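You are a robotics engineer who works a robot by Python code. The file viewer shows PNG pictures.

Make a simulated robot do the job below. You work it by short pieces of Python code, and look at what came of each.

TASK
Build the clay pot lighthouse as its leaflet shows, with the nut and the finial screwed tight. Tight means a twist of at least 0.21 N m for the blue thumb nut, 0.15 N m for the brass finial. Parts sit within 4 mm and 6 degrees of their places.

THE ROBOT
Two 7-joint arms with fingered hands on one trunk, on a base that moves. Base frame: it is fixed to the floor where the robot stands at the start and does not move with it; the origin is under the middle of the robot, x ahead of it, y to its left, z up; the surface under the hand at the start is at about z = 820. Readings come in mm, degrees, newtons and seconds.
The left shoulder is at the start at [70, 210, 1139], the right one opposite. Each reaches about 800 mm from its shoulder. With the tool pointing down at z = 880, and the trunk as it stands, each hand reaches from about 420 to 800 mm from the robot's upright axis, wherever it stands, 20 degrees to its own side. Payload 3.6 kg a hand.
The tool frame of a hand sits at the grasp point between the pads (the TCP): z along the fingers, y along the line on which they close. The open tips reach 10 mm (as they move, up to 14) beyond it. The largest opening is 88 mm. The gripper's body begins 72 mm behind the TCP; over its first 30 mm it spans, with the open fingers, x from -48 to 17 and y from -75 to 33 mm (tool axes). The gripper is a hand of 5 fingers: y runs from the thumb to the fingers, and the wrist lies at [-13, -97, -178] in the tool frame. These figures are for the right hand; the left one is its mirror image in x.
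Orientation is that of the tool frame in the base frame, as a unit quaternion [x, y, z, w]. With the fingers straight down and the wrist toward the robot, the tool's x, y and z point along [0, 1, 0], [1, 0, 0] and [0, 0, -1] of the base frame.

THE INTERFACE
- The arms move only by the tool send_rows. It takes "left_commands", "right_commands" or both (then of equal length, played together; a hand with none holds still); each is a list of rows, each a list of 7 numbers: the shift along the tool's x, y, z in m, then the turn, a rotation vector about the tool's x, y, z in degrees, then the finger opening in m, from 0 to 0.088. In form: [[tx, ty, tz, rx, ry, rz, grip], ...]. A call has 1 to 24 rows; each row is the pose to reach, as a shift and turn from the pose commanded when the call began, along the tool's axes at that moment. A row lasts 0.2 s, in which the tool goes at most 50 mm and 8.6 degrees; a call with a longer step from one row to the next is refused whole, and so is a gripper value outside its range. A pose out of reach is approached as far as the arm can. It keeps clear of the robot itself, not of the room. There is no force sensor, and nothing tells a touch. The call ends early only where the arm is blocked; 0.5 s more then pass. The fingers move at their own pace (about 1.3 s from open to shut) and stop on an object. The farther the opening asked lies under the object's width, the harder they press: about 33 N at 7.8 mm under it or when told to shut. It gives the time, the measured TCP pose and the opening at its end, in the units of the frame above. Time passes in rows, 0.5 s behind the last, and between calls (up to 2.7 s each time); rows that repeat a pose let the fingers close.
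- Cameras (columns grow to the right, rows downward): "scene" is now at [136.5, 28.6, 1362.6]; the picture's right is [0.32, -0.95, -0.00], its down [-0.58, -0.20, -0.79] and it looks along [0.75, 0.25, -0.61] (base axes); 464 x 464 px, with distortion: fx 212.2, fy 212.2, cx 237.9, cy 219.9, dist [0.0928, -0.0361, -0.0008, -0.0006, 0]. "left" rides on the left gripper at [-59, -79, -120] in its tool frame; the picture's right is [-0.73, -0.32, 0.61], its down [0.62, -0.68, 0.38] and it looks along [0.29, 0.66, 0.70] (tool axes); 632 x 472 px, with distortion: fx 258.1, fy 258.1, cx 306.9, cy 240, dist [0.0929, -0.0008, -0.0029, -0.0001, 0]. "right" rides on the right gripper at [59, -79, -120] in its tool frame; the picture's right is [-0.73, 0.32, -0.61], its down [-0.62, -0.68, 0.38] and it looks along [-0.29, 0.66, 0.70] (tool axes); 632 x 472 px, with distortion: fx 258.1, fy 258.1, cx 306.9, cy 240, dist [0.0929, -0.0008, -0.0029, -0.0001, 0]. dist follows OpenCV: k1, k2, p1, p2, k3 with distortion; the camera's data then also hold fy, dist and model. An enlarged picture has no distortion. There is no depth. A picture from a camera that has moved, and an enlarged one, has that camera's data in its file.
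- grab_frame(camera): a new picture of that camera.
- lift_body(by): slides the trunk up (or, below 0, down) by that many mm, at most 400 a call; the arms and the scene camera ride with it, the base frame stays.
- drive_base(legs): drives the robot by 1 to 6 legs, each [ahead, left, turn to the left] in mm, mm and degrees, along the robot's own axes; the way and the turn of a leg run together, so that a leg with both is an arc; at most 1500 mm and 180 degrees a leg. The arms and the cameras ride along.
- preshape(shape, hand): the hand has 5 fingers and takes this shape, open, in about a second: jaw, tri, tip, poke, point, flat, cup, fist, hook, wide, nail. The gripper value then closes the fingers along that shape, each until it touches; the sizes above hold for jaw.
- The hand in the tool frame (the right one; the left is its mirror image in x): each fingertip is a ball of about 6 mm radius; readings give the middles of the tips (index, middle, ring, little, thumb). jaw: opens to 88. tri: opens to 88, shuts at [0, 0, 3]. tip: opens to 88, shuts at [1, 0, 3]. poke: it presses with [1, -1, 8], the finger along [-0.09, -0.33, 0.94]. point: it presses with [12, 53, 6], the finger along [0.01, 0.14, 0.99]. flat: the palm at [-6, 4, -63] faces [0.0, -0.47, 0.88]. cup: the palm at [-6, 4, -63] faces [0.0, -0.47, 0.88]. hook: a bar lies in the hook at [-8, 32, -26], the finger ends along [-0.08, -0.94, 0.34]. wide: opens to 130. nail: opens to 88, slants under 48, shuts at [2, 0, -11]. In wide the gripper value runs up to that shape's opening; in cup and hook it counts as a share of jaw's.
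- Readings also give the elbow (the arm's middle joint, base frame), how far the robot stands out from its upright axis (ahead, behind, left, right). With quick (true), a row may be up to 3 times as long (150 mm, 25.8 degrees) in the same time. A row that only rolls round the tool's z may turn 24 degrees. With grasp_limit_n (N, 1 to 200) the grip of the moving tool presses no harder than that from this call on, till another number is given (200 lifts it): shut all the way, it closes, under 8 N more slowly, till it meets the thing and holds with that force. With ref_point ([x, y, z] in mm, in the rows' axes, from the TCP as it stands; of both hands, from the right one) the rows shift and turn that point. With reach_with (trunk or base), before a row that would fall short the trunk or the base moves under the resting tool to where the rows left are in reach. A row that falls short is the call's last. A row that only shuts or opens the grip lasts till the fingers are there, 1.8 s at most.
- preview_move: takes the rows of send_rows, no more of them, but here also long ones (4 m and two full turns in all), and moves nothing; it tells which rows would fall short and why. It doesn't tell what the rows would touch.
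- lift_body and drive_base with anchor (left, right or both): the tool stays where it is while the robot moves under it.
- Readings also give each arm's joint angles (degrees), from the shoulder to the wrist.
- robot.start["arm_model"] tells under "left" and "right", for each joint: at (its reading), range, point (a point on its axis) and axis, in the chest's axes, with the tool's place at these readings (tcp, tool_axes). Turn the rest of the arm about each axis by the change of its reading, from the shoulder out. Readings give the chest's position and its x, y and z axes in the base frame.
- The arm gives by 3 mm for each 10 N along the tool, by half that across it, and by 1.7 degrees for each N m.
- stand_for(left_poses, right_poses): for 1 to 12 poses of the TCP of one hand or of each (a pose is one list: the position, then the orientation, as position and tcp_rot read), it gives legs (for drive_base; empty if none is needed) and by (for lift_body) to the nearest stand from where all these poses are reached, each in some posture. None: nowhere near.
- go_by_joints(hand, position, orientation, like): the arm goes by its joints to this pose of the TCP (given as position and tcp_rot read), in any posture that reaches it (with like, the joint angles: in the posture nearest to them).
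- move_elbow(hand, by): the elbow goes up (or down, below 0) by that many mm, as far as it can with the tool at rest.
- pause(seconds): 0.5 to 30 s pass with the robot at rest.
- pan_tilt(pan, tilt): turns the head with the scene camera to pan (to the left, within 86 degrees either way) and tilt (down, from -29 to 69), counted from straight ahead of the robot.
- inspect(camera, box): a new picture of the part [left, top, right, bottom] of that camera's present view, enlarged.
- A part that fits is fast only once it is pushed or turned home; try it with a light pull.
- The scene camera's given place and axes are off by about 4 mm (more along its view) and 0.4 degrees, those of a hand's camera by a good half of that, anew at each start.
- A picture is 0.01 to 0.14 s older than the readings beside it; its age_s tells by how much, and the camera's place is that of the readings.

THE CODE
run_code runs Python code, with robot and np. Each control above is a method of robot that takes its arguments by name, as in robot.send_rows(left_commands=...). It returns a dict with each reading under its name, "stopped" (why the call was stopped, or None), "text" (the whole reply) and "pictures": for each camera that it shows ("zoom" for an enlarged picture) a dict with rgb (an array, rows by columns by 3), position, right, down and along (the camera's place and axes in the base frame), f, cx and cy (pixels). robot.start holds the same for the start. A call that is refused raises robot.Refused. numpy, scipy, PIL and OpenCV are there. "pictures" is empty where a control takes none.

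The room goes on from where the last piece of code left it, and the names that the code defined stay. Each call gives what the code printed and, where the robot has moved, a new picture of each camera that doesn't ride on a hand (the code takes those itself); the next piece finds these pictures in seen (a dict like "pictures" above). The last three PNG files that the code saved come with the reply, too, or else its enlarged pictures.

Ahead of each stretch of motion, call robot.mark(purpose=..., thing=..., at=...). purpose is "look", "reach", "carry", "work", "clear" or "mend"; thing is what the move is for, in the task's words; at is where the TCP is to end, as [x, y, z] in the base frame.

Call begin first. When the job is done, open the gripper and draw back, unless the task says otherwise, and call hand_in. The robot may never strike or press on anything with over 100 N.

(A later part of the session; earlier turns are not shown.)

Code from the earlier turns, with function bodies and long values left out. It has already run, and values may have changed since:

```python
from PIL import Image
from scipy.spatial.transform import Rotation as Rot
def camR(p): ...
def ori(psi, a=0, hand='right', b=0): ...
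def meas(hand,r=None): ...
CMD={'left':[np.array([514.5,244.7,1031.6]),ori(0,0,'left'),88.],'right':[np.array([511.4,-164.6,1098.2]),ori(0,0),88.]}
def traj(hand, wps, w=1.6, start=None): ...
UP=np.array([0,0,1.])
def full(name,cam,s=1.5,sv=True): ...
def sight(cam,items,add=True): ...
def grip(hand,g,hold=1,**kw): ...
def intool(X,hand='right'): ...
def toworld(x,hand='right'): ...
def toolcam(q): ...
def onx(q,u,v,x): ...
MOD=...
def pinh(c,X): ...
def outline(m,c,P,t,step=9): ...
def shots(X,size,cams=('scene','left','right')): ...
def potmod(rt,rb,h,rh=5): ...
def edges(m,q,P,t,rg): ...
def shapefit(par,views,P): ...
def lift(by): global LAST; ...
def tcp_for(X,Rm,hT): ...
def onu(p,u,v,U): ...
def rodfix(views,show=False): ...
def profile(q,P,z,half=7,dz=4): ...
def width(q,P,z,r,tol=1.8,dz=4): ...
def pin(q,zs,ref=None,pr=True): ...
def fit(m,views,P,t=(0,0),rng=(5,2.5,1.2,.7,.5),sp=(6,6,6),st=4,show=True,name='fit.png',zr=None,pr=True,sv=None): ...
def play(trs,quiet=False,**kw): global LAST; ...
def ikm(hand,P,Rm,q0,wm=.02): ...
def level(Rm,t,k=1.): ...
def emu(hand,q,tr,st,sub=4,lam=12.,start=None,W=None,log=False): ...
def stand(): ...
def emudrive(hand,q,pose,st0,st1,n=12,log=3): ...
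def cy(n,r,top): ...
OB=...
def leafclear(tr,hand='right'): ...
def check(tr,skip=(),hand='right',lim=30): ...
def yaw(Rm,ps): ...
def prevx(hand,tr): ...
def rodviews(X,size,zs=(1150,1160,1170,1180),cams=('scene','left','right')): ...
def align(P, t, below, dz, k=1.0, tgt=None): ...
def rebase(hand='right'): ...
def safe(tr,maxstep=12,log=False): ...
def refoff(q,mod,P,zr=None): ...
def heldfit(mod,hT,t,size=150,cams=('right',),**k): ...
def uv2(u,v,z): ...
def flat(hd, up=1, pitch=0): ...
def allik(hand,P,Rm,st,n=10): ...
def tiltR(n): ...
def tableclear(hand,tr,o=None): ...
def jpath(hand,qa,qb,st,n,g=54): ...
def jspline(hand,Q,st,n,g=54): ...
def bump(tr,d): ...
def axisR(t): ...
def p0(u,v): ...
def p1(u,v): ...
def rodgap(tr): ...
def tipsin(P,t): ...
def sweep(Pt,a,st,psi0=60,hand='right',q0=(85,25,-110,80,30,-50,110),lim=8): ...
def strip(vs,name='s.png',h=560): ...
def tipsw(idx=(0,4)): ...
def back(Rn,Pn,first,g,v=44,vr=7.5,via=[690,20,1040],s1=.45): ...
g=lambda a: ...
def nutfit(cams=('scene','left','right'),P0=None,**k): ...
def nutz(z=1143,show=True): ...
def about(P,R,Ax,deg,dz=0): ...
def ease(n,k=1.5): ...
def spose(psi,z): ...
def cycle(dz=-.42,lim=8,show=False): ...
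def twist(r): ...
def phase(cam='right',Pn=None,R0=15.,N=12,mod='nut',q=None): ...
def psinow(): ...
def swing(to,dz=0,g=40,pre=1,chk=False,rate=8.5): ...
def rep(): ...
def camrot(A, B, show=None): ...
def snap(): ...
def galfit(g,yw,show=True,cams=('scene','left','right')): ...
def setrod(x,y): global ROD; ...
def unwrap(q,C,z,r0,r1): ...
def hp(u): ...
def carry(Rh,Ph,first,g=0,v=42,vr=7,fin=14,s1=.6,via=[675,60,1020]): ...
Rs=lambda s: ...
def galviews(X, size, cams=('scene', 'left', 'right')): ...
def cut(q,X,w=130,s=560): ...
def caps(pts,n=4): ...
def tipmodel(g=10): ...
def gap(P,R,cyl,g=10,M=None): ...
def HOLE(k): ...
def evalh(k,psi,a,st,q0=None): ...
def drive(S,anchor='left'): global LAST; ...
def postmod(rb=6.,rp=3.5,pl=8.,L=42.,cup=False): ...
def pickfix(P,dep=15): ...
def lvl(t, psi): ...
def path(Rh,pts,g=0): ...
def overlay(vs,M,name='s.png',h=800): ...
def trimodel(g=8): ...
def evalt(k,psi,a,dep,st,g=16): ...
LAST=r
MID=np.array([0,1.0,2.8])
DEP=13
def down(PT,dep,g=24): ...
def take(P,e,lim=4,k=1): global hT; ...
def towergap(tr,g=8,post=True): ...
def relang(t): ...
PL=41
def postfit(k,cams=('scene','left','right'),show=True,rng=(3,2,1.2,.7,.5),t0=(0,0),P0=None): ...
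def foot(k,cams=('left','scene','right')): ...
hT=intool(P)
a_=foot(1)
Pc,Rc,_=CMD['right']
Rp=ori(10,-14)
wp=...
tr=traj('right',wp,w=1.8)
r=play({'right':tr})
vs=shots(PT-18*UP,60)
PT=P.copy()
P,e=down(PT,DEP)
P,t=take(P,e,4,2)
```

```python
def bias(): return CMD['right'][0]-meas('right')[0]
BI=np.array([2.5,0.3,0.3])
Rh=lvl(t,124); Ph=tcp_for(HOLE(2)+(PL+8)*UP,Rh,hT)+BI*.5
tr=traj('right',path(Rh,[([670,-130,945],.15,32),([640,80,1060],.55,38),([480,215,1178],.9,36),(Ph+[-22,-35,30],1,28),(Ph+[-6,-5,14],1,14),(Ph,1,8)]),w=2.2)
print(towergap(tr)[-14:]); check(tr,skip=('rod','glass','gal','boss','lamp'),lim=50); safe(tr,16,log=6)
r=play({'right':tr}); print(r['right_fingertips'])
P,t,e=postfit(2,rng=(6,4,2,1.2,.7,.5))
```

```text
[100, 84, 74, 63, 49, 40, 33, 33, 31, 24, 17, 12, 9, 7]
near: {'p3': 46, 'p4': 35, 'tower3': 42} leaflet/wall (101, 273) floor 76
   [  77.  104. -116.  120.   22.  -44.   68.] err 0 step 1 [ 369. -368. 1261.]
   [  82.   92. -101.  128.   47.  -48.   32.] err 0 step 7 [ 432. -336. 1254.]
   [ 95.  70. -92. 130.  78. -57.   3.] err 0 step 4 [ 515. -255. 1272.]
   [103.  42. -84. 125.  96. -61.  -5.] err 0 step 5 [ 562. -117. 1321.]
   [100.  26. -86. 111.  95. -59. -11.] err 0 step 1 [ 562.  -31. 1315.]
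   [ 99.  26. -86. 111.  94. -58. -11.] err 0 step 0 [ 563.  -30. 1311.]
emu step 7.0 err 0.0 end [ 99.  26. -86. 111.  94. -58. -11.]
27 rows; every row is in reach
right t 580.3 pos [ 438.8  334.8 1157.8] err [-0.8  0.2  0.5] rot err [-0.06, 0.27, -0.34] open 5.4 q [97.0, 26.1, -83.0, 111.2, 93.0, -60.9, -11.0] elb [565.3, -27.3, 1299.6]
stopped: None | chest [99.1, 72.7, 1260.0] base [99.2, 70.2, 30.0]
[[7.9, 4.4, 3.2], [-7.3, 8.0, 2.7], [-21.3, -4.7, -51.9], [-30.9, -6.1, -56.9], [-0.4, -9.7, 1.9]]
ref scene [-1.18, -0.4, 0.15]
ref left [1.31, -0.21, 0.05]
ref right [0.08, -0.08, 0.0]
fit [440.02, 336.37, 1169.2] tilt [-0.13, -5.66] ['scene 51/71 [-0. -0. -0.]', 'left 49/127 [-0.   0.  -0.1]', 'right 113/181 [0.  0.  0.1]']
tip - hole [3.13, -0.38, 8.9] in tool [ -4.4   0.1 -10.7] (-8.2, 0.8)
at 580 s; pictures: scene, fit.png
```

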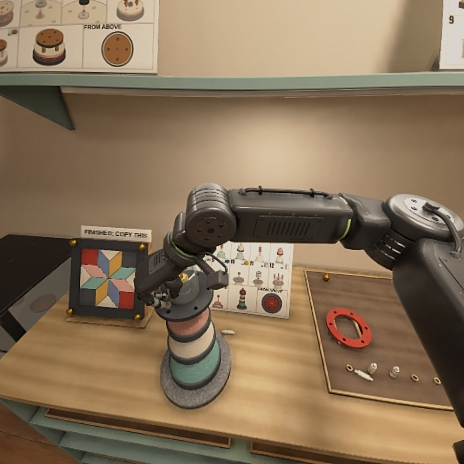

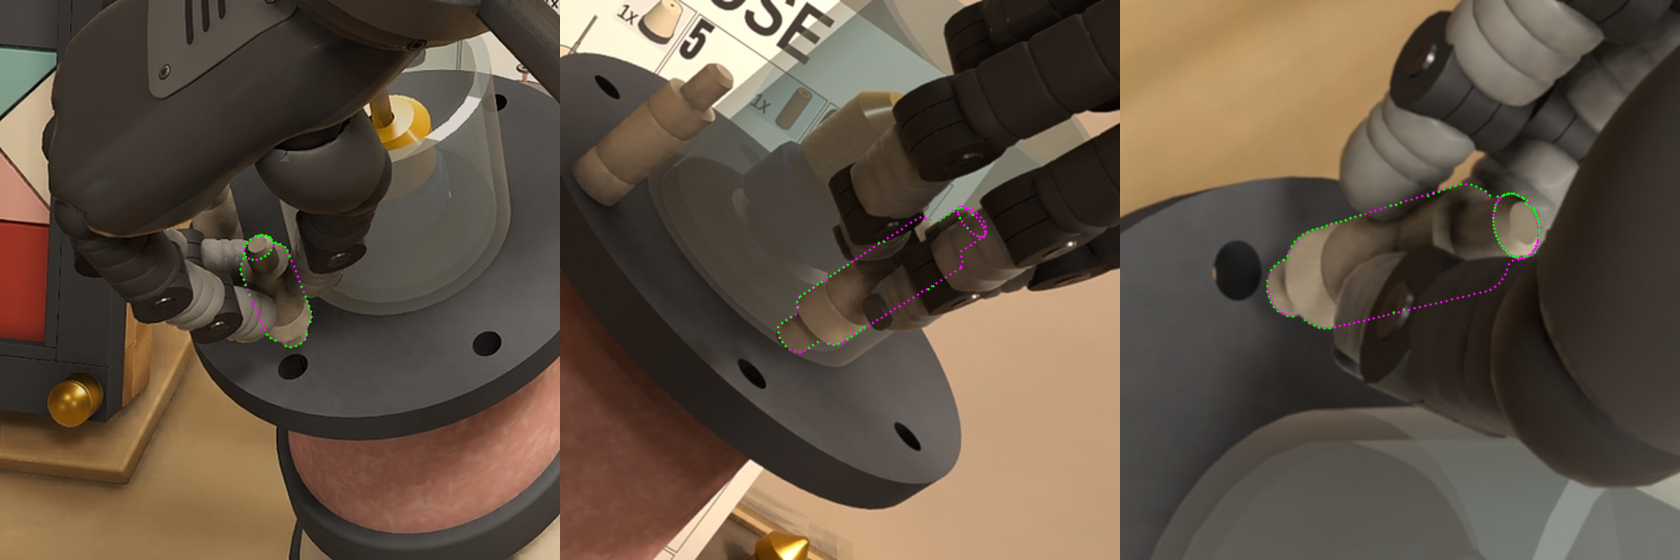

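```python
def hover(P,t,e,k,kk=1.,h=2.2):
    global hT
    hT=intool(P); P1,R1=align(P,t,PL,e[2]-h,k=kk,tgt=HOLE(k))
    r=play({'right':traj('right',[(P1,R1,0,4,4)])},quiet=True); return postfit(k,t0=np.array(t)*(1-kk))
P,t,e=hover(P,t,e,2,.7)
```

```text
ref scene [-1.11, -0.46, 0.12]
ref left [1.23, -0.45, 0.17]
ref right [1.11, -0.6, 1.31]
fit [440.27, 336.72, 1162.28] tilt [-0.0, -2.04] ['scene 44/73 [-0. -0. -0.]', 'left 51/126 [ 0.  0. -0.]', 'right 114/181 [ 0.  -0.   0.1]']
tip - hole [0.79, 0.06, 1.81] in tool [ -3.9   1.1 -11.3] (-8.0, 1.1)
at 581 s; pictures: scene, fit.png
```

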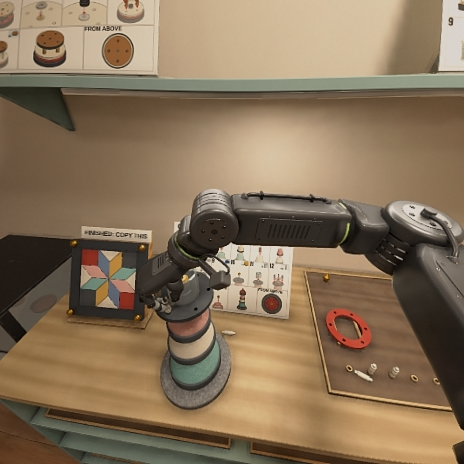

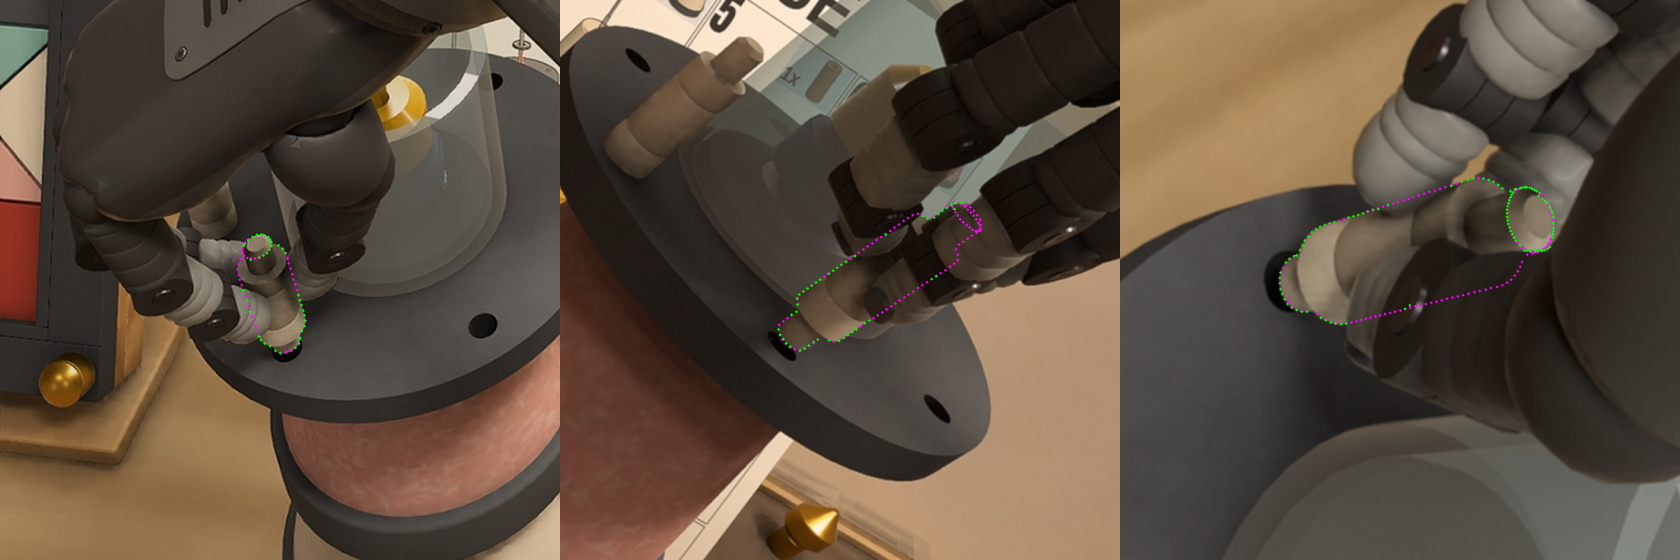

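```python
def insert(P,t,e,k,lean=0,extra=0.3):
    global hT
    hT=intool(P); Pc,Rc,_=CMD['right']; P1=Pc-e*[1,1,0]; R2=Rc@Rot.from_euler('y',lean,degrees=True).as_matrix()
    robot.mark(purpose='work',thing='post',at=(P1-9*UP).tolist())
    r=play({'right':traj('right',[(P1-.5*UP,Rc,0,1),(P1-(e[2]+3.5)*UP,Rc,0,2.5),(P1+Rc@MID-R2@MID-(e[2]+7.5+extra)*UP,R2,0,2.5,2.5)],w=1.2)},quiet=True); return postfit(k)
P,t,e=insert(P,t,e,2,-5,-.3)
```

```text
ref scene [-1.05, -0.28, -0.17]
ref left [1.35, -0.25, 0.01]
ref right [0.99, -0.39, 0.5]
fit [438.7, 335.92, 1154.18] tilt [5.36, 2.96] ['scene 22/74 [-0.1 -0.1 -0.1]', 'left 34/126 [0.1 0.1 0.1]', 'right 51/181 [-0.  -0.  -0.1]']
tip - hole [-4.34, 3.08, -6.08] in tool [ -5.   -0.3 -11.9] (-14.1, -6.2)
at 584 s; pictures: scene, fit.png
```

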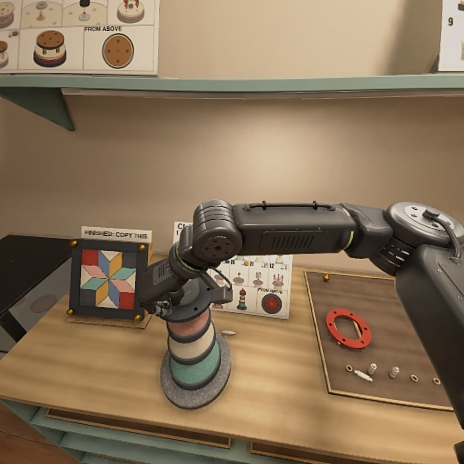

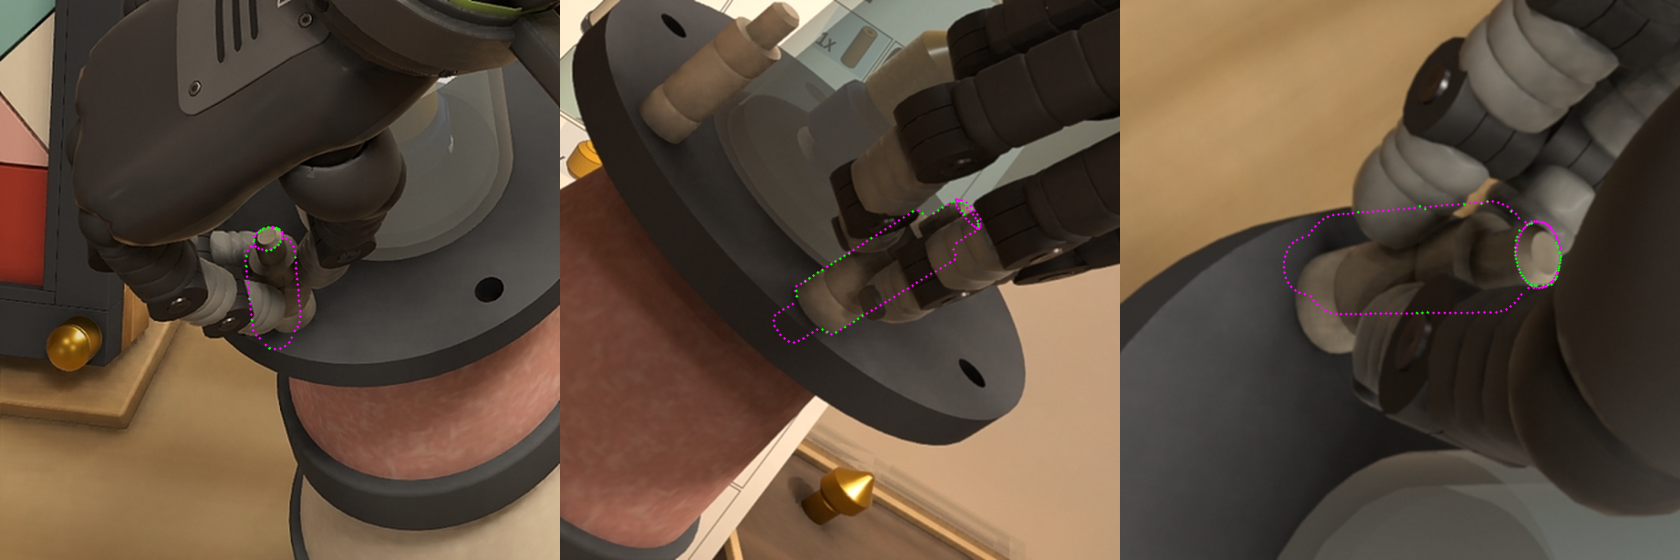

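```python
MOD['postin']=dict(pieces=MOD['post']['pieces'][:2],circ=MOD['post']['circ'])
def seated(k,cams=('scene','left','right'),show=True,t0=(0,0)):
    P0=HOLE(k)+axisR(t0)@[0,0,33.7]; vs=galviews(P0-20*UP,64,cams); P,t=fit('postin',vs,P0,t0,st=5,sv=[[.25]*3]*len(cams),rng=(2.5,1.5,1,.7,.5),show=show)
    e=P+axisR(t)@[0,0,-33.5]-HOLE(k); print('shoulder - hole',e.round(2).tolist()); return P,t,e
P,t,e=seated(2,t0=(0,-3))
```

```text
ref scene [-1.06, -0.28, -0.17]
ref left [1.32, -0.24, 0.02]
ref right [0.98, -0.4, 0.53]
fit [438.71, 336.31, 1153.56] tilt [1.01, -4.04] ['scene 50/70 [0. 0. 0.]', 'left 47/115 [-0.1 -0.  -0.1]', 'right 111/175 [ 0.1 -0.   0.1]']
shoulder - hole [0.13, 0.24, 0.65]
at 584 s; pictures: fit.png
```

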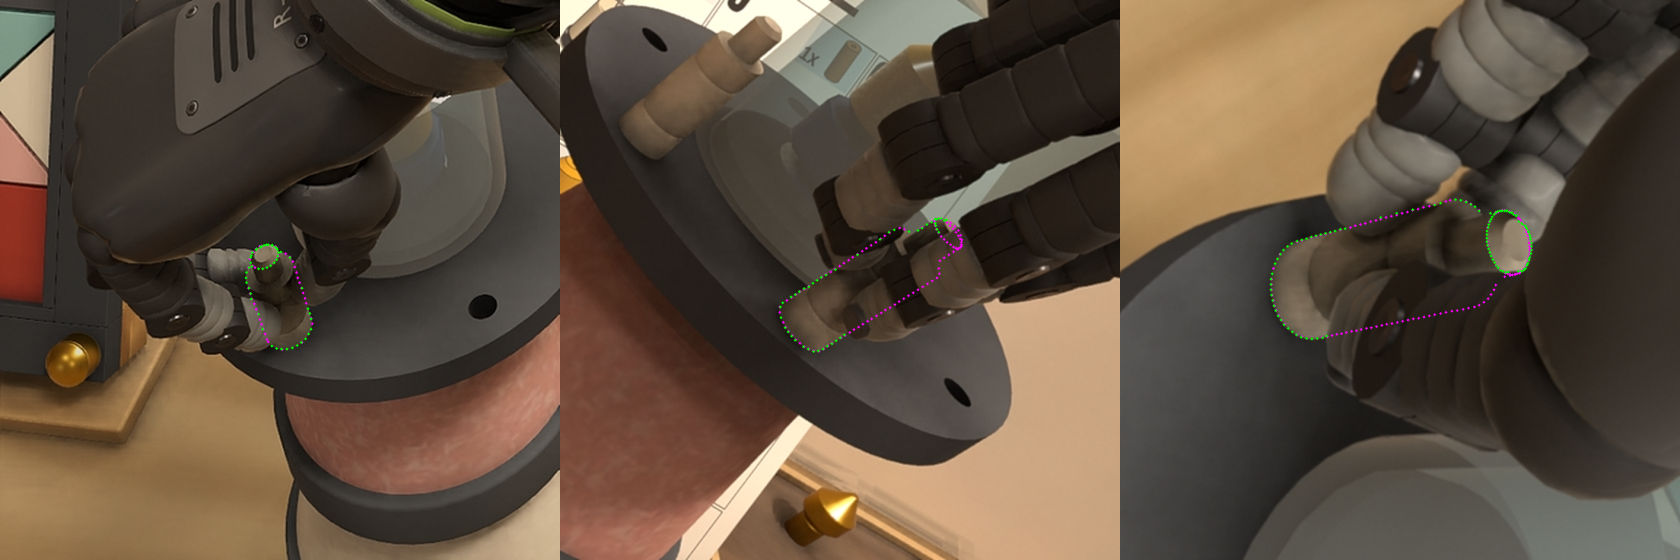

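```python
robot.mark(purpose='clear',thing='post',at=(CMD['right'][0]+[-15,-5,35]).tolist())
r=grip('right',20); PLACED=[1,2]; Pc,Rc,_=CMD['right']; OB.pop('p4')
Rp=ori(14,0); PT=np.array([628.3,-169.3,871.5])
tr=traj('right',path(Rp,[(Pc+[-3,0,18],0,8),(Pc+[-18,-25,45],0,18),([485,210,1182],.12,38),([645,75,1055],.5,44),([655,-90,945],.88,44),(PT+[3,0,22],1,28)],g=22),w=1.8)
print(towergap(tr,20,False)[:12]); check(tr,skip=('rod','glass','gal','boss','lamp'),lim=50); safe(tr,14)
robot.mark(purpose='reach',thing='post',at=(PT-12*UP).tolist())
r=play({'right':tr})
seated(2,('scene','left'),False)
vs=shots(PT-18*UP,60); P,t=fit('postcup',vs,PT,(0,0),st=.3); print(intool(P))
```

```text
opening 20.1 tips [[7.9, 16.3, 2.6], [-7.2, 16.3, 4.2], [-21.0, -5.6, -46.9], [-30.8, -5.9, -54.0], [0.3, -15.9, 2.0]] pos err [ 0.3 -0.8  0.7]
[3, 3, 5, 11, 22, 28, 31, 49, 66, 77, 92, 114]
near: {'p2': 40, 'p3': 17, 'tower3': 29} leaflet/wall (92, 266) floor 56
emu step 8.4 err 0.0 end [  71.  102. -114.  118.   22.  -29.   77.]
25 rows; every row is in reach
right t 592.1 pos [ 628.5 -170.7  893.4] err [-2.8 -1.4 -0.1] rot err [-0.18, 0.14, -0.35] open 21.5 q [67.5, 102.5, -110.6, 118.9, 21.9, -29.7, 77.3] elb [381.9, -363.1, 1262.8]
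stopped: None | chest [98.2, 70.1, 1257.1] base [99.1, 70.2, 30.0]
ref scene [-1.11, -0.38, 0.02]
ref left [0.31, 0.61, -0.95]
fit [440.95, 336.96, 1153.16] tilt [-0.05, 0.03] ['scene 67/72 [-0. -0. -0.]', 'left 98/116 [0. 0. 0.]']
shoulder - hole [-0.0, 0.27, 0.16]
fit [629.11, -169.41, 871.33] tilt [-0.03, 0.14] ['scene 52/57 [-0.9 -0.4 -0.7]', 'left 52/63 [ 0.3  1.4 -1.7]', 'right 160/180 [ 0.2 -0.2  0.6]']
[ 1.2  1.  22.1]
at 592 s; pictures: scene, fit.png
```

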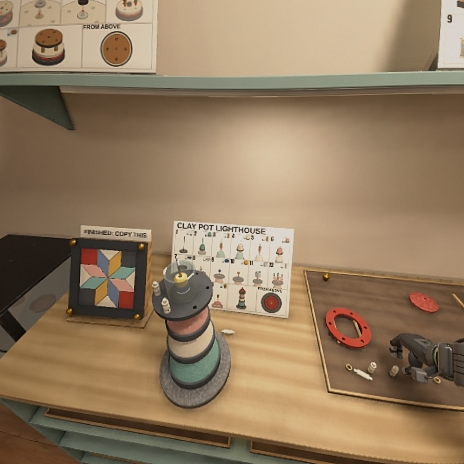

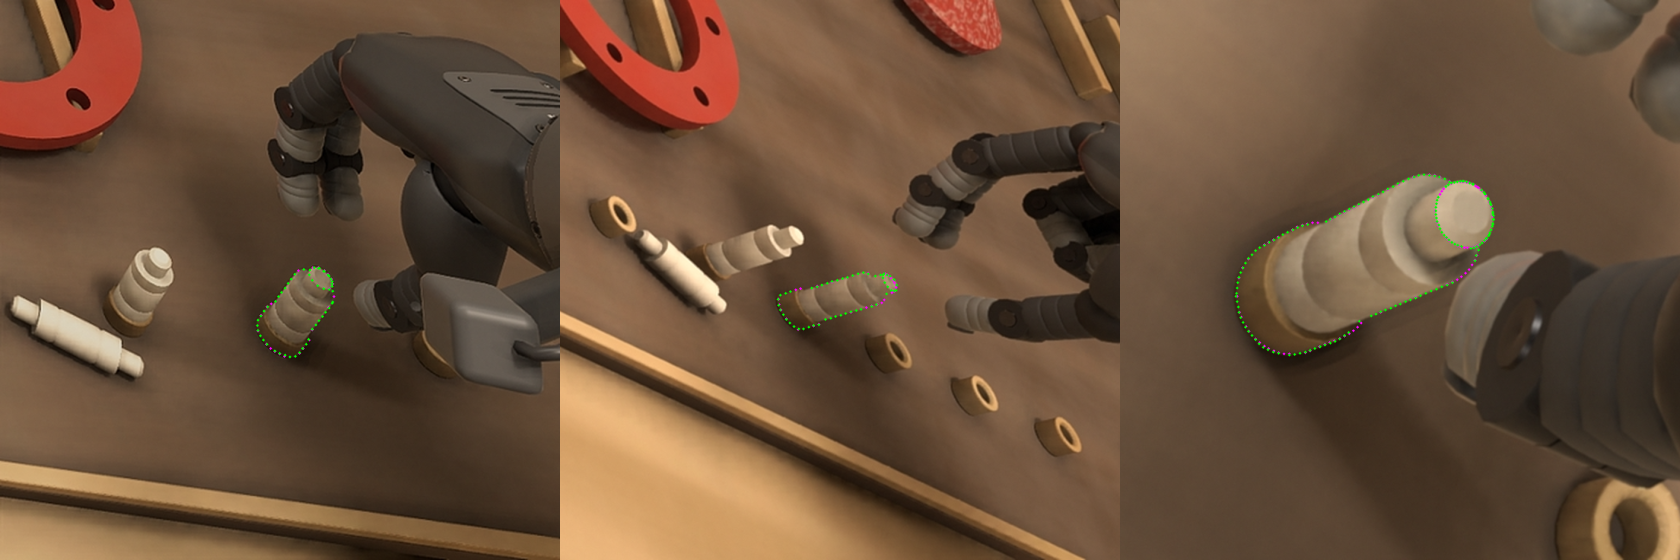

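```python
PT=P.copy(); P,e=down(PT,14)
assert np.abs(e).max()<3.2
P,t=take(P,e,4,0); print(relang(t)); assert np.abs(t).max()<9
Rh=lvl(t,131); Ph=tcp_for(HOLE(0)+(PL+8)*UP,Rh,hT)+BI*.5
tr=traj('right',path(Rh,[([655,-80,950],.15,32),([630,120,1080],.55,38),([585,285,1180],.9,36),(Ph+[32,-12,30],1,28),(Ph+[5,2,14],1,14),(Ph,1,8)]),w=2.2)
print(towergap(tr)[-14:]); OB.pop('p3'); check(tr,skip=('rod','glass','gal','boss','lamp'),lim=50); safe(tr,16,log=6)
```

```text
right t 593.9 pos [ 629.4 -170.1  860.1] err [-1.6 -2.  -0.1] rot err [-0.18, 0.14, -0.19] open 24.0 q [68.5, 97.5, -117.1, 114.4, 10.9, -28.2, 88.9] elb [397.8, -353.3, 1251.6]
stopped: None | chest [98.3, 70.3, 1257.1] base [99.1, 70.2, 30.0]
fit [629.23, -168.81, 870.89] tilt [0.04, 0.15] ['left 49/63 [ 0.   0.9 -1.2]', 'right 162/193 [-0.  -0.2  0.2]']
off [-1.1  1.1 -0.4] [[7.7, 18.8, 2.8], [-6.5, 18.2, 4.2], [-21.0, -5.6, -47.5], [-30.0, -6.8, -52.3], [0.6, -18.8, 1.7]]
right t 595.5 pos [ 627.6 -169.3  859.3] err [-2.3 -2.2 -0.9] rot err [-0.18, 0.14, -0.19] open 3.5 q [68.5, 97.5, -117.3, 114.6, 10.5, -28.4, 89.2] elb [397.8, -353.3, 1251.6]
stopped: None | chest [98.5, 70.2, 1257.1] base [99.2, 70.2, 30.0]
[[6.7, 9.0, 4.3], [-7.1, 5.8, 4.0], [-21.1, -6.2, -48.3], [-30.2, -6.7, -53.6], [0.3, -9.3, 3.2]]
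right t 597.3 pos [ 626.6 -168.9  910.9] err [-3.3 -1.8  0.7] rot err [-0.18, 0.14, -0.35] open 3.5 q [69.2, 104.5, -109.5, 121.0, 26.7, -31.4, 72.3] elb [370.9, -364.9, 1267.5]
stopped: None | chest [98.9, 68.9, 1257.8] base [99.1, 70.2, 30.0]
[[7.1, 7.8, 3.0], [-8.3, 3.9, 3.7], [-21.1, -5.3, -53.2], [-30.8, -6.5, -57.4], [-0.8, -9.9, 3.1]]
fit [626.1, -165.21, 921.28] tilt [-4.2, -2.72] ['left 38/62 [ 0.3  0.9 -1.5]', 'right 135/172 [-0.1 -0.1  0.3]']
[  3.7   0.4 -10.4]
(4.6, -1.8)
[111, 91, 74, 61, 47, 38, 28, 23, 21, 19, 16, 13, 9, 7]
near: {'p2': 47, 'tower3': 43} leaflet/wall (90, 226) floor 76
   [  69.  104. -108.  121.   29.  -32.   70.] err 0 step 2 [ 374. -366. 1266.]
   [ 73.  89. -89. 122.  70. -43.  21.] err 0 step 8 [ 445. -327. 1248.]
   [ 86.  58. -79. 106. 100. -65. -13.] err 0 step 6 [ 546. -199. 1251.]
   [ 96.  21. -81.  70. 120. -81. -44.] err 0 step 6 [ 559.   -5. 1297.]
   [ 97.  12. -86.  66. 123. -76. -47.] err 0 step 1 [ 544.   40. 1298.]
   [ 97.  13. -87.  66. 123. -76. -47.] err 0 step 0 [ 544.   39. 1297.]
emu step 9.2 err 0.0 end [ 97.  13. -87.  66. 123. -76. -47.]
26 rows; every row is in reach
at 597 s; pictures: scene, fit.png
```

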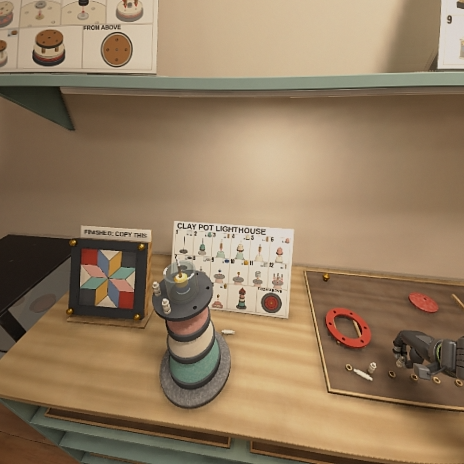

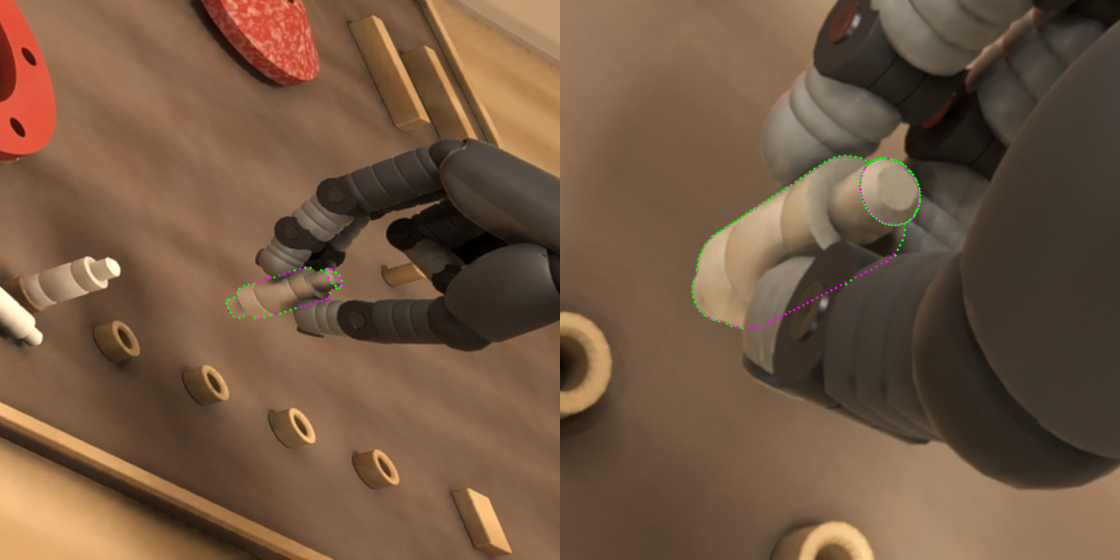

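```python
r=robot.inspect(camera='right',box=[200,150,420,320]); print([k for k in r.keys()][:30]); q=r['pictures']['zoom']
print(r.get('right_position'),LAST['right_position'],r.get('right_fingertips'))
r2=robot.grab_frame(camera='right'); print(r2.get('right_position'),r2.get('right_tcp_rot'),LAST['right_tcp_rot'])
pm,Rm_=meas('right'); print(Rm_.T@(np.array(q['position'])-pm),(Rm_.T@camR(q)).round(4))
```

```text
['stopped', 'text', '2.81 times; it has an f, cx and cy of its own', 'pictures']
None [626.6, -168.9, 910.9] None
None None [0.618, 0.786, -0.002, 0.0]
[  60.3  -78.9 -121. ] [[-0.7 -0.6 -0.3]
 [ 0.3 -0.7  0.7]
 [-0.6  0.4  0.7]]
at 597 s; pictures: 1784_zoom.png
```

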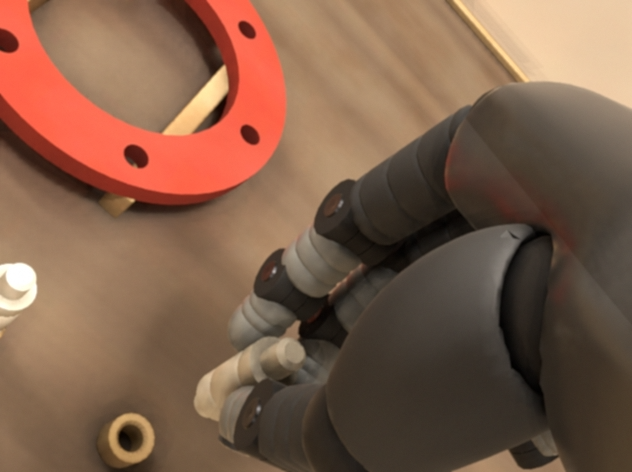

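```python
r=play({'right':tr}); print(r['right_fingertips'])
P,t,e=postfit(0,rng=(6,4,2,1.2,.7,.5))
```

```text
right t 604.3 pos [ 523.7  376.2 1157.5] err [-0.8 -0.7 -0.5] rot err [0.13, 0.19, -0.3] open 2.1 q [100.7, 13.4, -92.9, 67.3, 129.2, -72.6, -48.9] elb [546.4, 34.3, 1313.9]
stopped: None | chest [99.5, 72.8, 1259.4] base [99.1, 70.2, 30.0]
[[8.0, 7.2, 3.8], [-7.7, 4.4, 3.1], [-21.3, -4.6, -51.0], [-29.6, -6.1, -56.4], [-0.1, -10.3, 2.7]]
ref scene [-1.27, -0.37, 0.16]
ref left [0.72, 0.79, -0.68]
ref right [-0.74, 0.18, 1.61]
fit [523.52, 375.7, 1167.83] tilt [-3.66, 0.69] ['scene 32/67 [ 0. -0.  0.]', 'left 50/112 [-0. -0. -0.]', 'right 129/171 [0. 0. 0.]']
tip - hole [2.33, -2.31, 7.41] in tool [  1.3  -0.5 -10.2] (1.9, 0.9)
at 604 s; pictures: scene, fit.png
```

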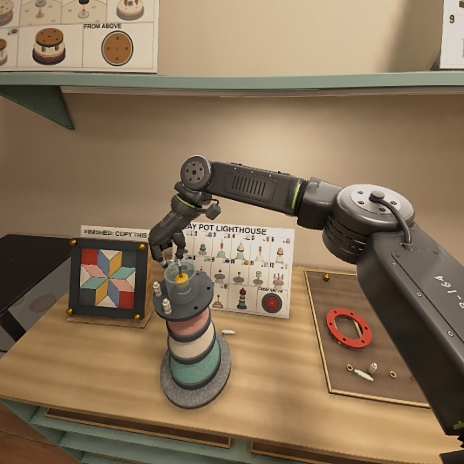

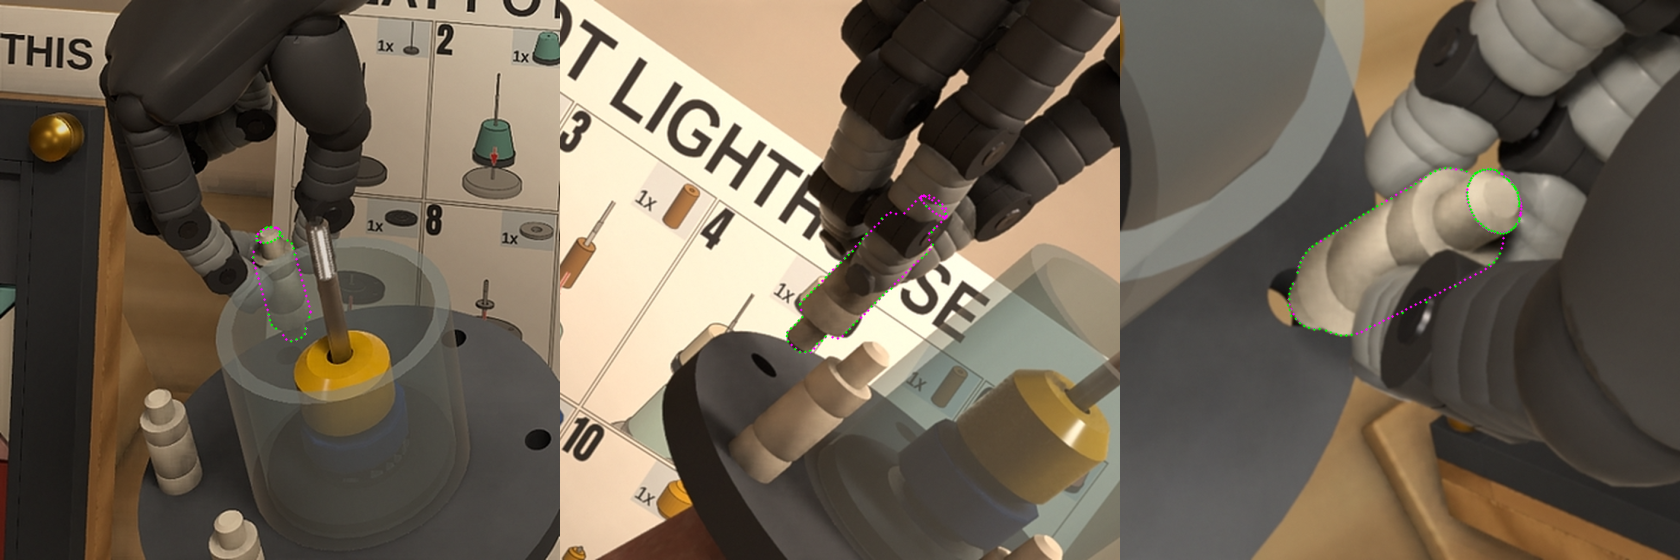

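```python
P,t,e=hover(P,t,e,0,1.)
```

```text
ref scene [-1.15, -0.34, 0.01]
ref left [0.91, 0.92, -0.71]
ref right [-0.63, -0.01, 0.42]
fit [520.6, 375.34, 1163.38] tilt [-0.41, -0.01] ['scene 33/66 [-0.1 -0.  -0.1]', 'left 47/112 [0.  0.  0.1]', 'right 127/170 [ 0. -0. -0.]']
tip - hole [-0.09, -0.35, 2.88] in tool [  2.5   0.3 -10.6] (1.9, 0.9)
at 606 s; pictures: scene, fit.png
```

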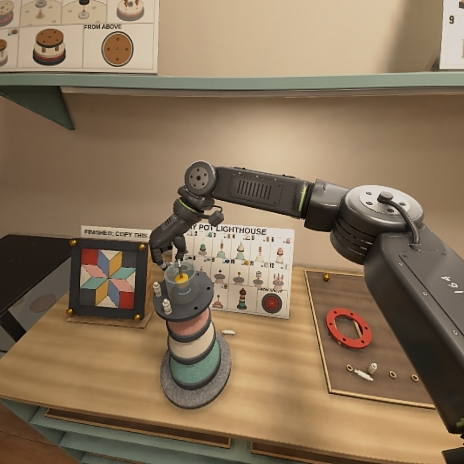

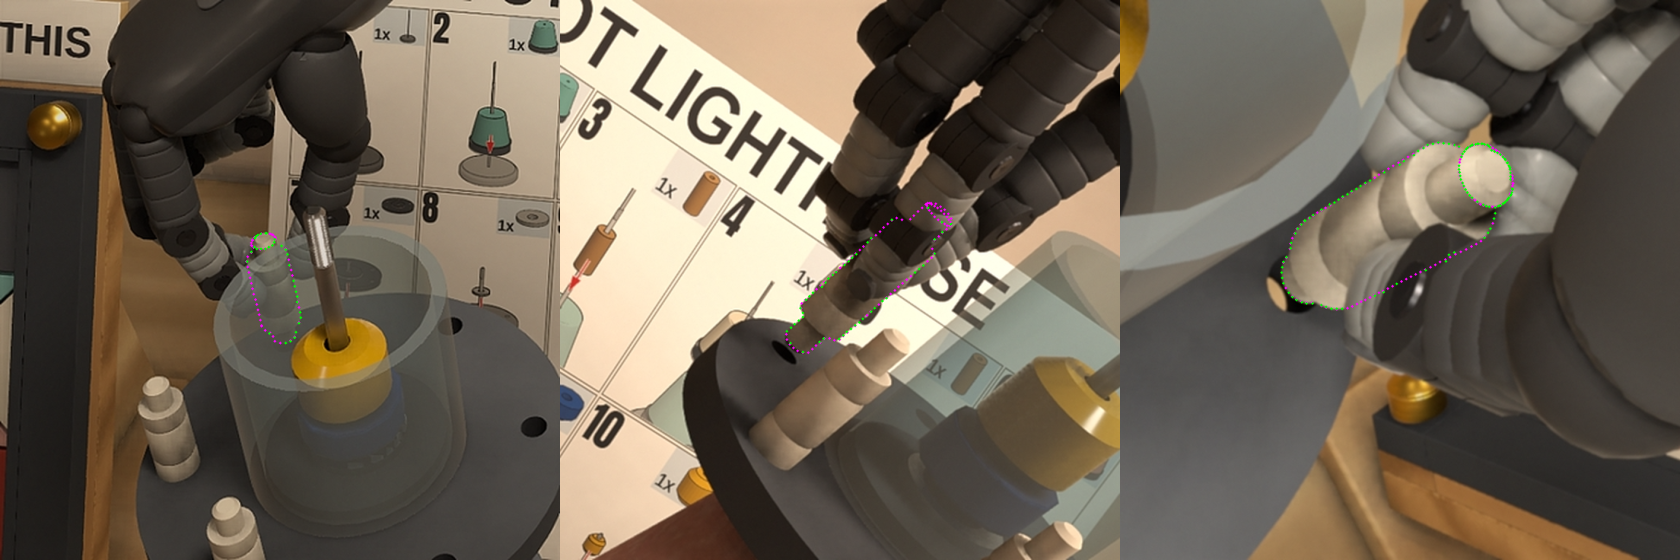

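```python
def insert(P,t,e,k,lean=0,extra=0.5):
    global hT
    hT=intool(P); Pc,Rc,_=CMD['right']; P1=Pc-e*[1,1,0]; R2=Rc@Rot.from_euler('y',lean,degrees=True).as_matrix()
    robot.mark(purpose='work',thing='post',at=(P1-9*UP).tolist())
    r=play({'right':traj('right',[(P1-.5*UP,Rc,0,1),(P1-(e[2]+3.5)*UP,Rc,0,2.5),(P1+Rc@MID-R2@MID-(e[2]+7.5+extra)*UP,R2,0,2.5,2.5)],w=1.2)},quiet=True); return seated(k)
P,t,e=insert(P,t,e,0)
```

```text
ref scene [-1.22, -0.3, 0.1]
ref left [0.77, 0.86, -0.78]
ref right [1.33, 0.49, -0.7]
fit [519.74, 375.88, 1153.62] tilt [-0.4, -2.04] ['scene 27/63 [ 0.1 -0.   0. ]', 'left 38/100 [-0.  -0.  -0.1]', 'right 123/166 [-0.   0.1  0.1]']
shoulder - hole [0.23, 0.25, 0.64]
at 607 s; pictures: scene, fit.png
```

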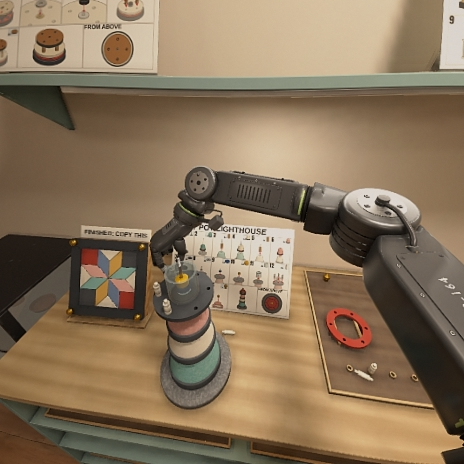

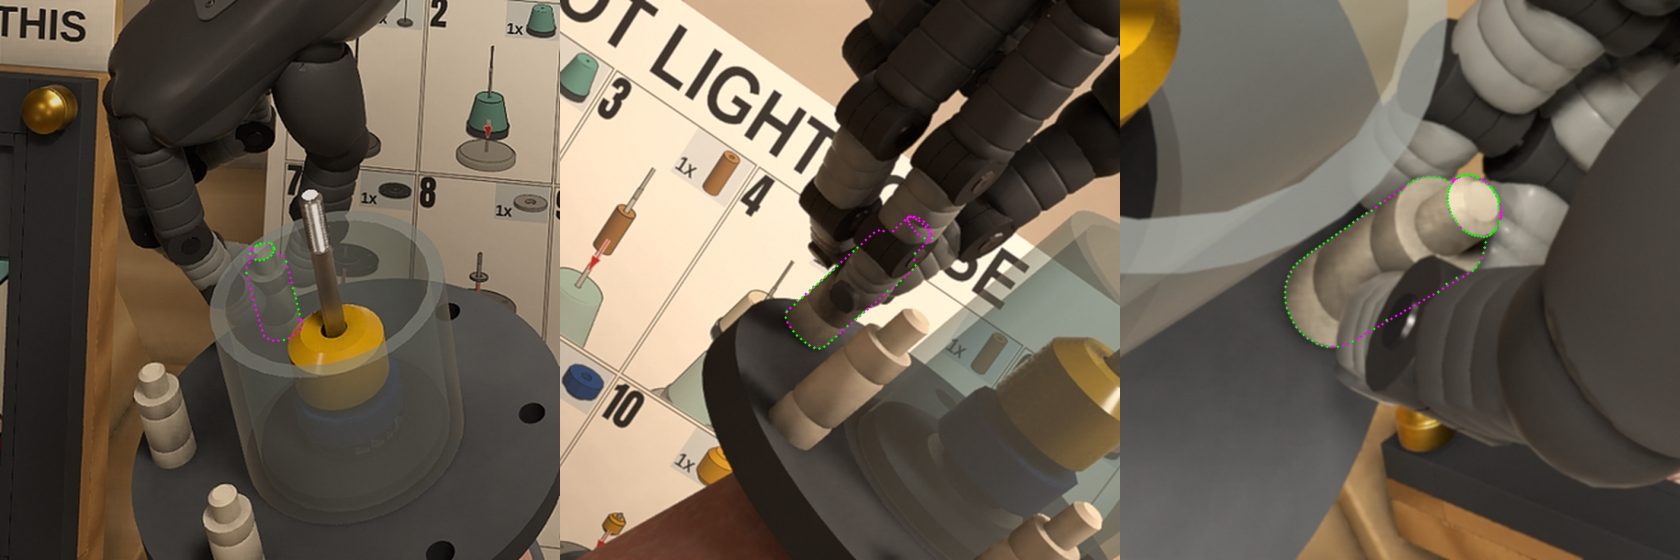

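```python
import inspect as _i
print(CMD['right'], meas('right') if 'meas' in globals() else None)
```

```text
[array([ 521.9,  377.6, 1142.1]), array([[-0.8, -0.7, -0. ],
       [-0.7,  0.8, -0. ],
       [ 0. ,  0. , -1. ]]), 0.0] (array([ 522. ,  376.3, 1143.3]), array([[-0.8, -0.7, -0. ],
       [-0.7,  0.8, -0. ],
       [ 0. ,  0. , -1. ]]))
at 607 s; pictures: none, as the robot has not moved
```

```python
print(OB.keys()); print(MID,PL,BI)
PT=np.array([618.5,-117,871.3])
full('a.png','scene',2)
```

```text
dict_keys(['ring', 'roof', 'lamp', 'peg', 'finial', 'rod', 'tower', 'p2', 'p6', 'tower2', 'tower3', 'gal', 'boss', 'peg2', 'glass'])
[0.  1.  2.8] 41 [2.5 0.3 0.3]
at 607 s; pictures: a.png.png
```

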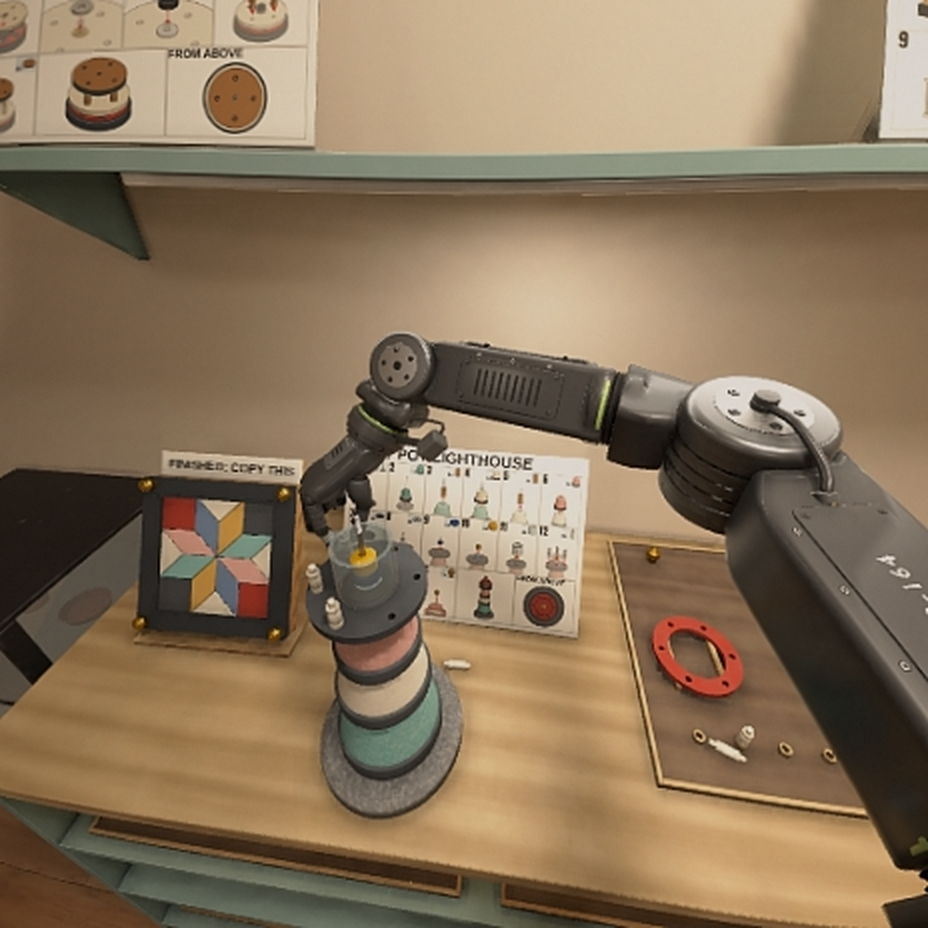

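```python
print(hT)
Ph,Rc,_=CMD['right']
Rn=ori(10,0)
rv=Rot.from_matrix(Rn@Rc.T).as_rotvec(); Rs=lambda s:Rot.from_rotvec(rv*s).as_matrix()@Rc
Pn=PT+22*UP+BI
wps=[(Ph+[0,0,22],Rc,20,10),(Ph+[32,-12,42],Rs(.04),22,24),([585,285,1185],Rs(.2),24,40,7.5),([630,120,1080],Rs(.55),24,44,7.5),([655,-60,950],Rs(.92),24,44,7.5),(Pn+[0,0,12],Rn,24,30),(Pn,Rn,24,14)]
tr=traj('right',wps,start=[Ph,Rc,20])
print(len(tr)); print(towergap(tr,22,False)); safe(tr,16)
```

```text
[  2.5   0.3 -10.6]
24
[14, 14, 16, 19, 21, 25, 39, 55, 62, 78, 98, 122, 150, 179, 208, 225, 240, 257, 275, 293, 309, 324, 332, 333]
emu step 8.4 err 0.0 end [ 100.   99. -139.  125.   20.  -45.   81.]
24 rows; every row is in reach
at 607 s; pictures: scene
```

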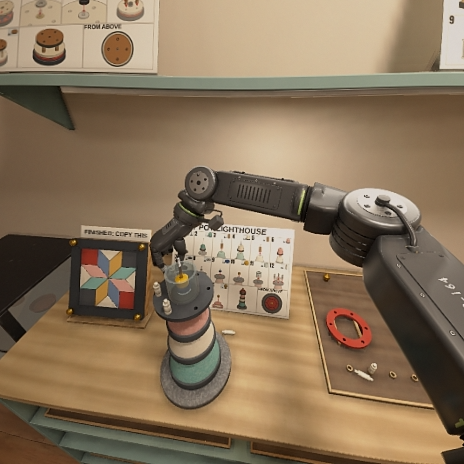

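```python
robot.mark(purpose='clear',thing='post',at=(Ph+[32,-12,42]).tolist())
grip('right',20)
play({'right':tr[:5]},quiet=True) if False else None
robot.mark(purpose='reach',thing='post',at=Pn.tolist())
r=play({'right':tr})
PLACED=[1,2,0]
s0=seated(0,('scene','left'))
vs=shots(PT-18*UP,70,('scene','left','right')); Pq,tq=fit('postcup',vs,PT,(0,0),st=.3); print(Pq, intool(Pq))
```

```text
opening 19.9 tips [[7.0, 15.4, 2.5], [-7.0, 16.1, 2.9], [-21.0, -4.4, -46.5], [-31.1, -6.9, -51.8], [-0.2, -17.9, 2.5]] pos err [ 0.  -0.3  0.4]
right t 613.8 pos [ 617.1 -120.7  892.3] err [-3.9 -4.  -1.3] rot err [0.21, 0.42, -0.43] open 22.4 q [87.7, 97.0, -129.9, 124.2, 17.2, -43.2, 86.6] elb [403.2, -350.3, 1244.1]
stopped: None | chest [98.3, 70.5, 1263.8] base [99.2, 70.2, 30.0]
ref scene [-1.21, -0.48, 0.22]
ref left [0.56, 0.34, -0.65]
fit [520.45, 375.33, 1152.89] tilt [-0.11, 0.17] ['scene 37/62 [-0. -0. -0.]', 'left 65/104 [0. 0. 0.]']
shoulder - hole [-0.36, -0.12, -0.11]
fit [618.71, -117.12, 871.19] tilt [-0.11, 0.1] ['scene 43/54 [-0.5 -0.5 -0.4]', 'left 39/61 [ 0.9  1.2 -0.8]', 'right 118/153 [-0.1 -0.1  0.3]']
[ 618.7 -117.1  871.2] [ 3.2  2.3 21.1]
at 614 s; pictures: scene, fit.png
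```

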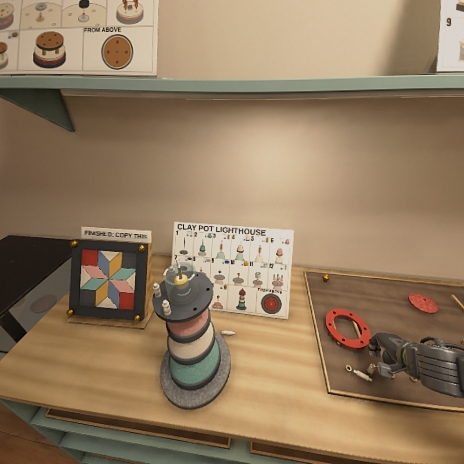

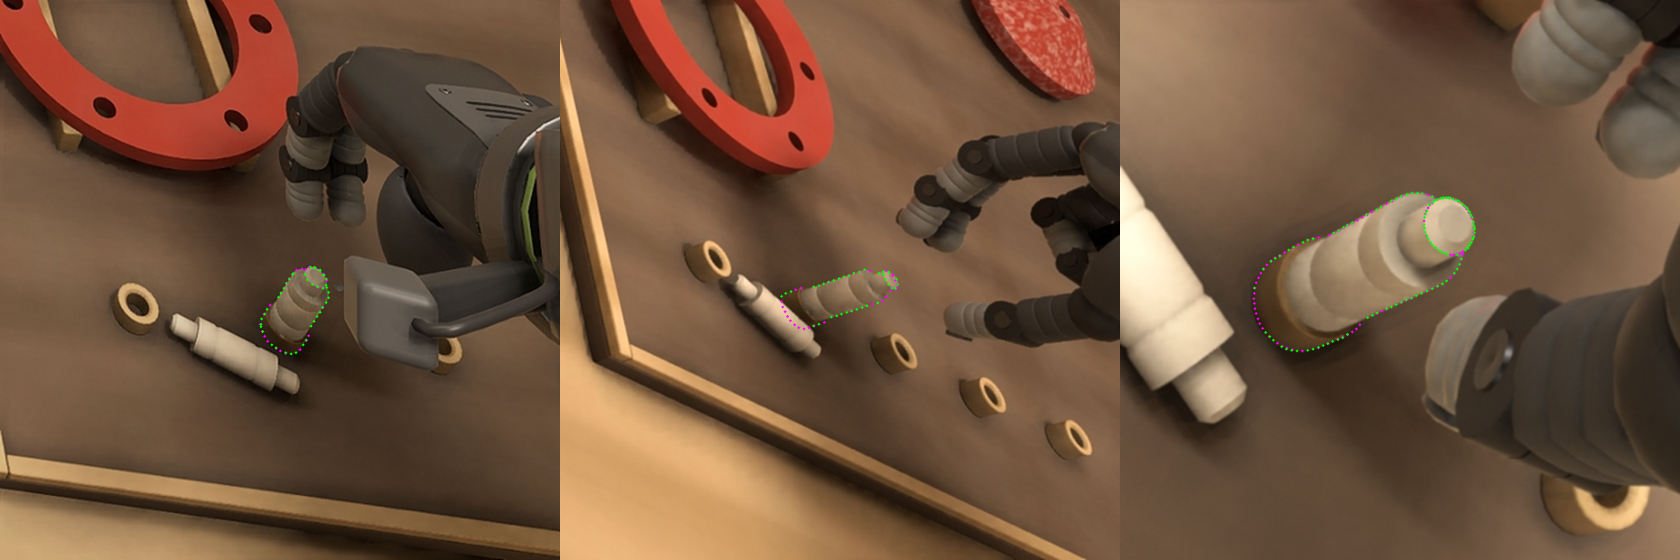

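```python
PT=Pq.copy()
robot.mark(purpose='reach',thing='post',at=(PT-11*UP).tolist())
P,e=down(PT,13.5)
```

```text
right t 616.1 pos [ 618.  -114.8  860.8] err [-3.9 -1.4 -1. ] rot err [0.13, 0.34, -0.34] open 22.4 q [85.0, 90.5, -133.7, 119.7, 9.0, -41.6, 98.1] elb [430.6, -335.4, 1242.0]
stopped: None | chest [98.4, 70.5, 1263.8] base [99.1, 70.2, 30.0]
fit [619.39, -116.52, 871.56] tilt [-0.06, 0.14] ['left 41/61 [ 0.3  0.8 -1. ]', 'right 160/191 [-0.  -0.2  0.2]']
off [ 0.4 -1.9  0.1] [[6.6, 18.0, 2.5], [-7.7, 17.7, 3.1], [-21.0, -5.4, -45.9], [-31.1, -6.9, -51.8], [-0.1, -19.4, 2.8]]
at 616 s; pictures: scene, fit.png
```

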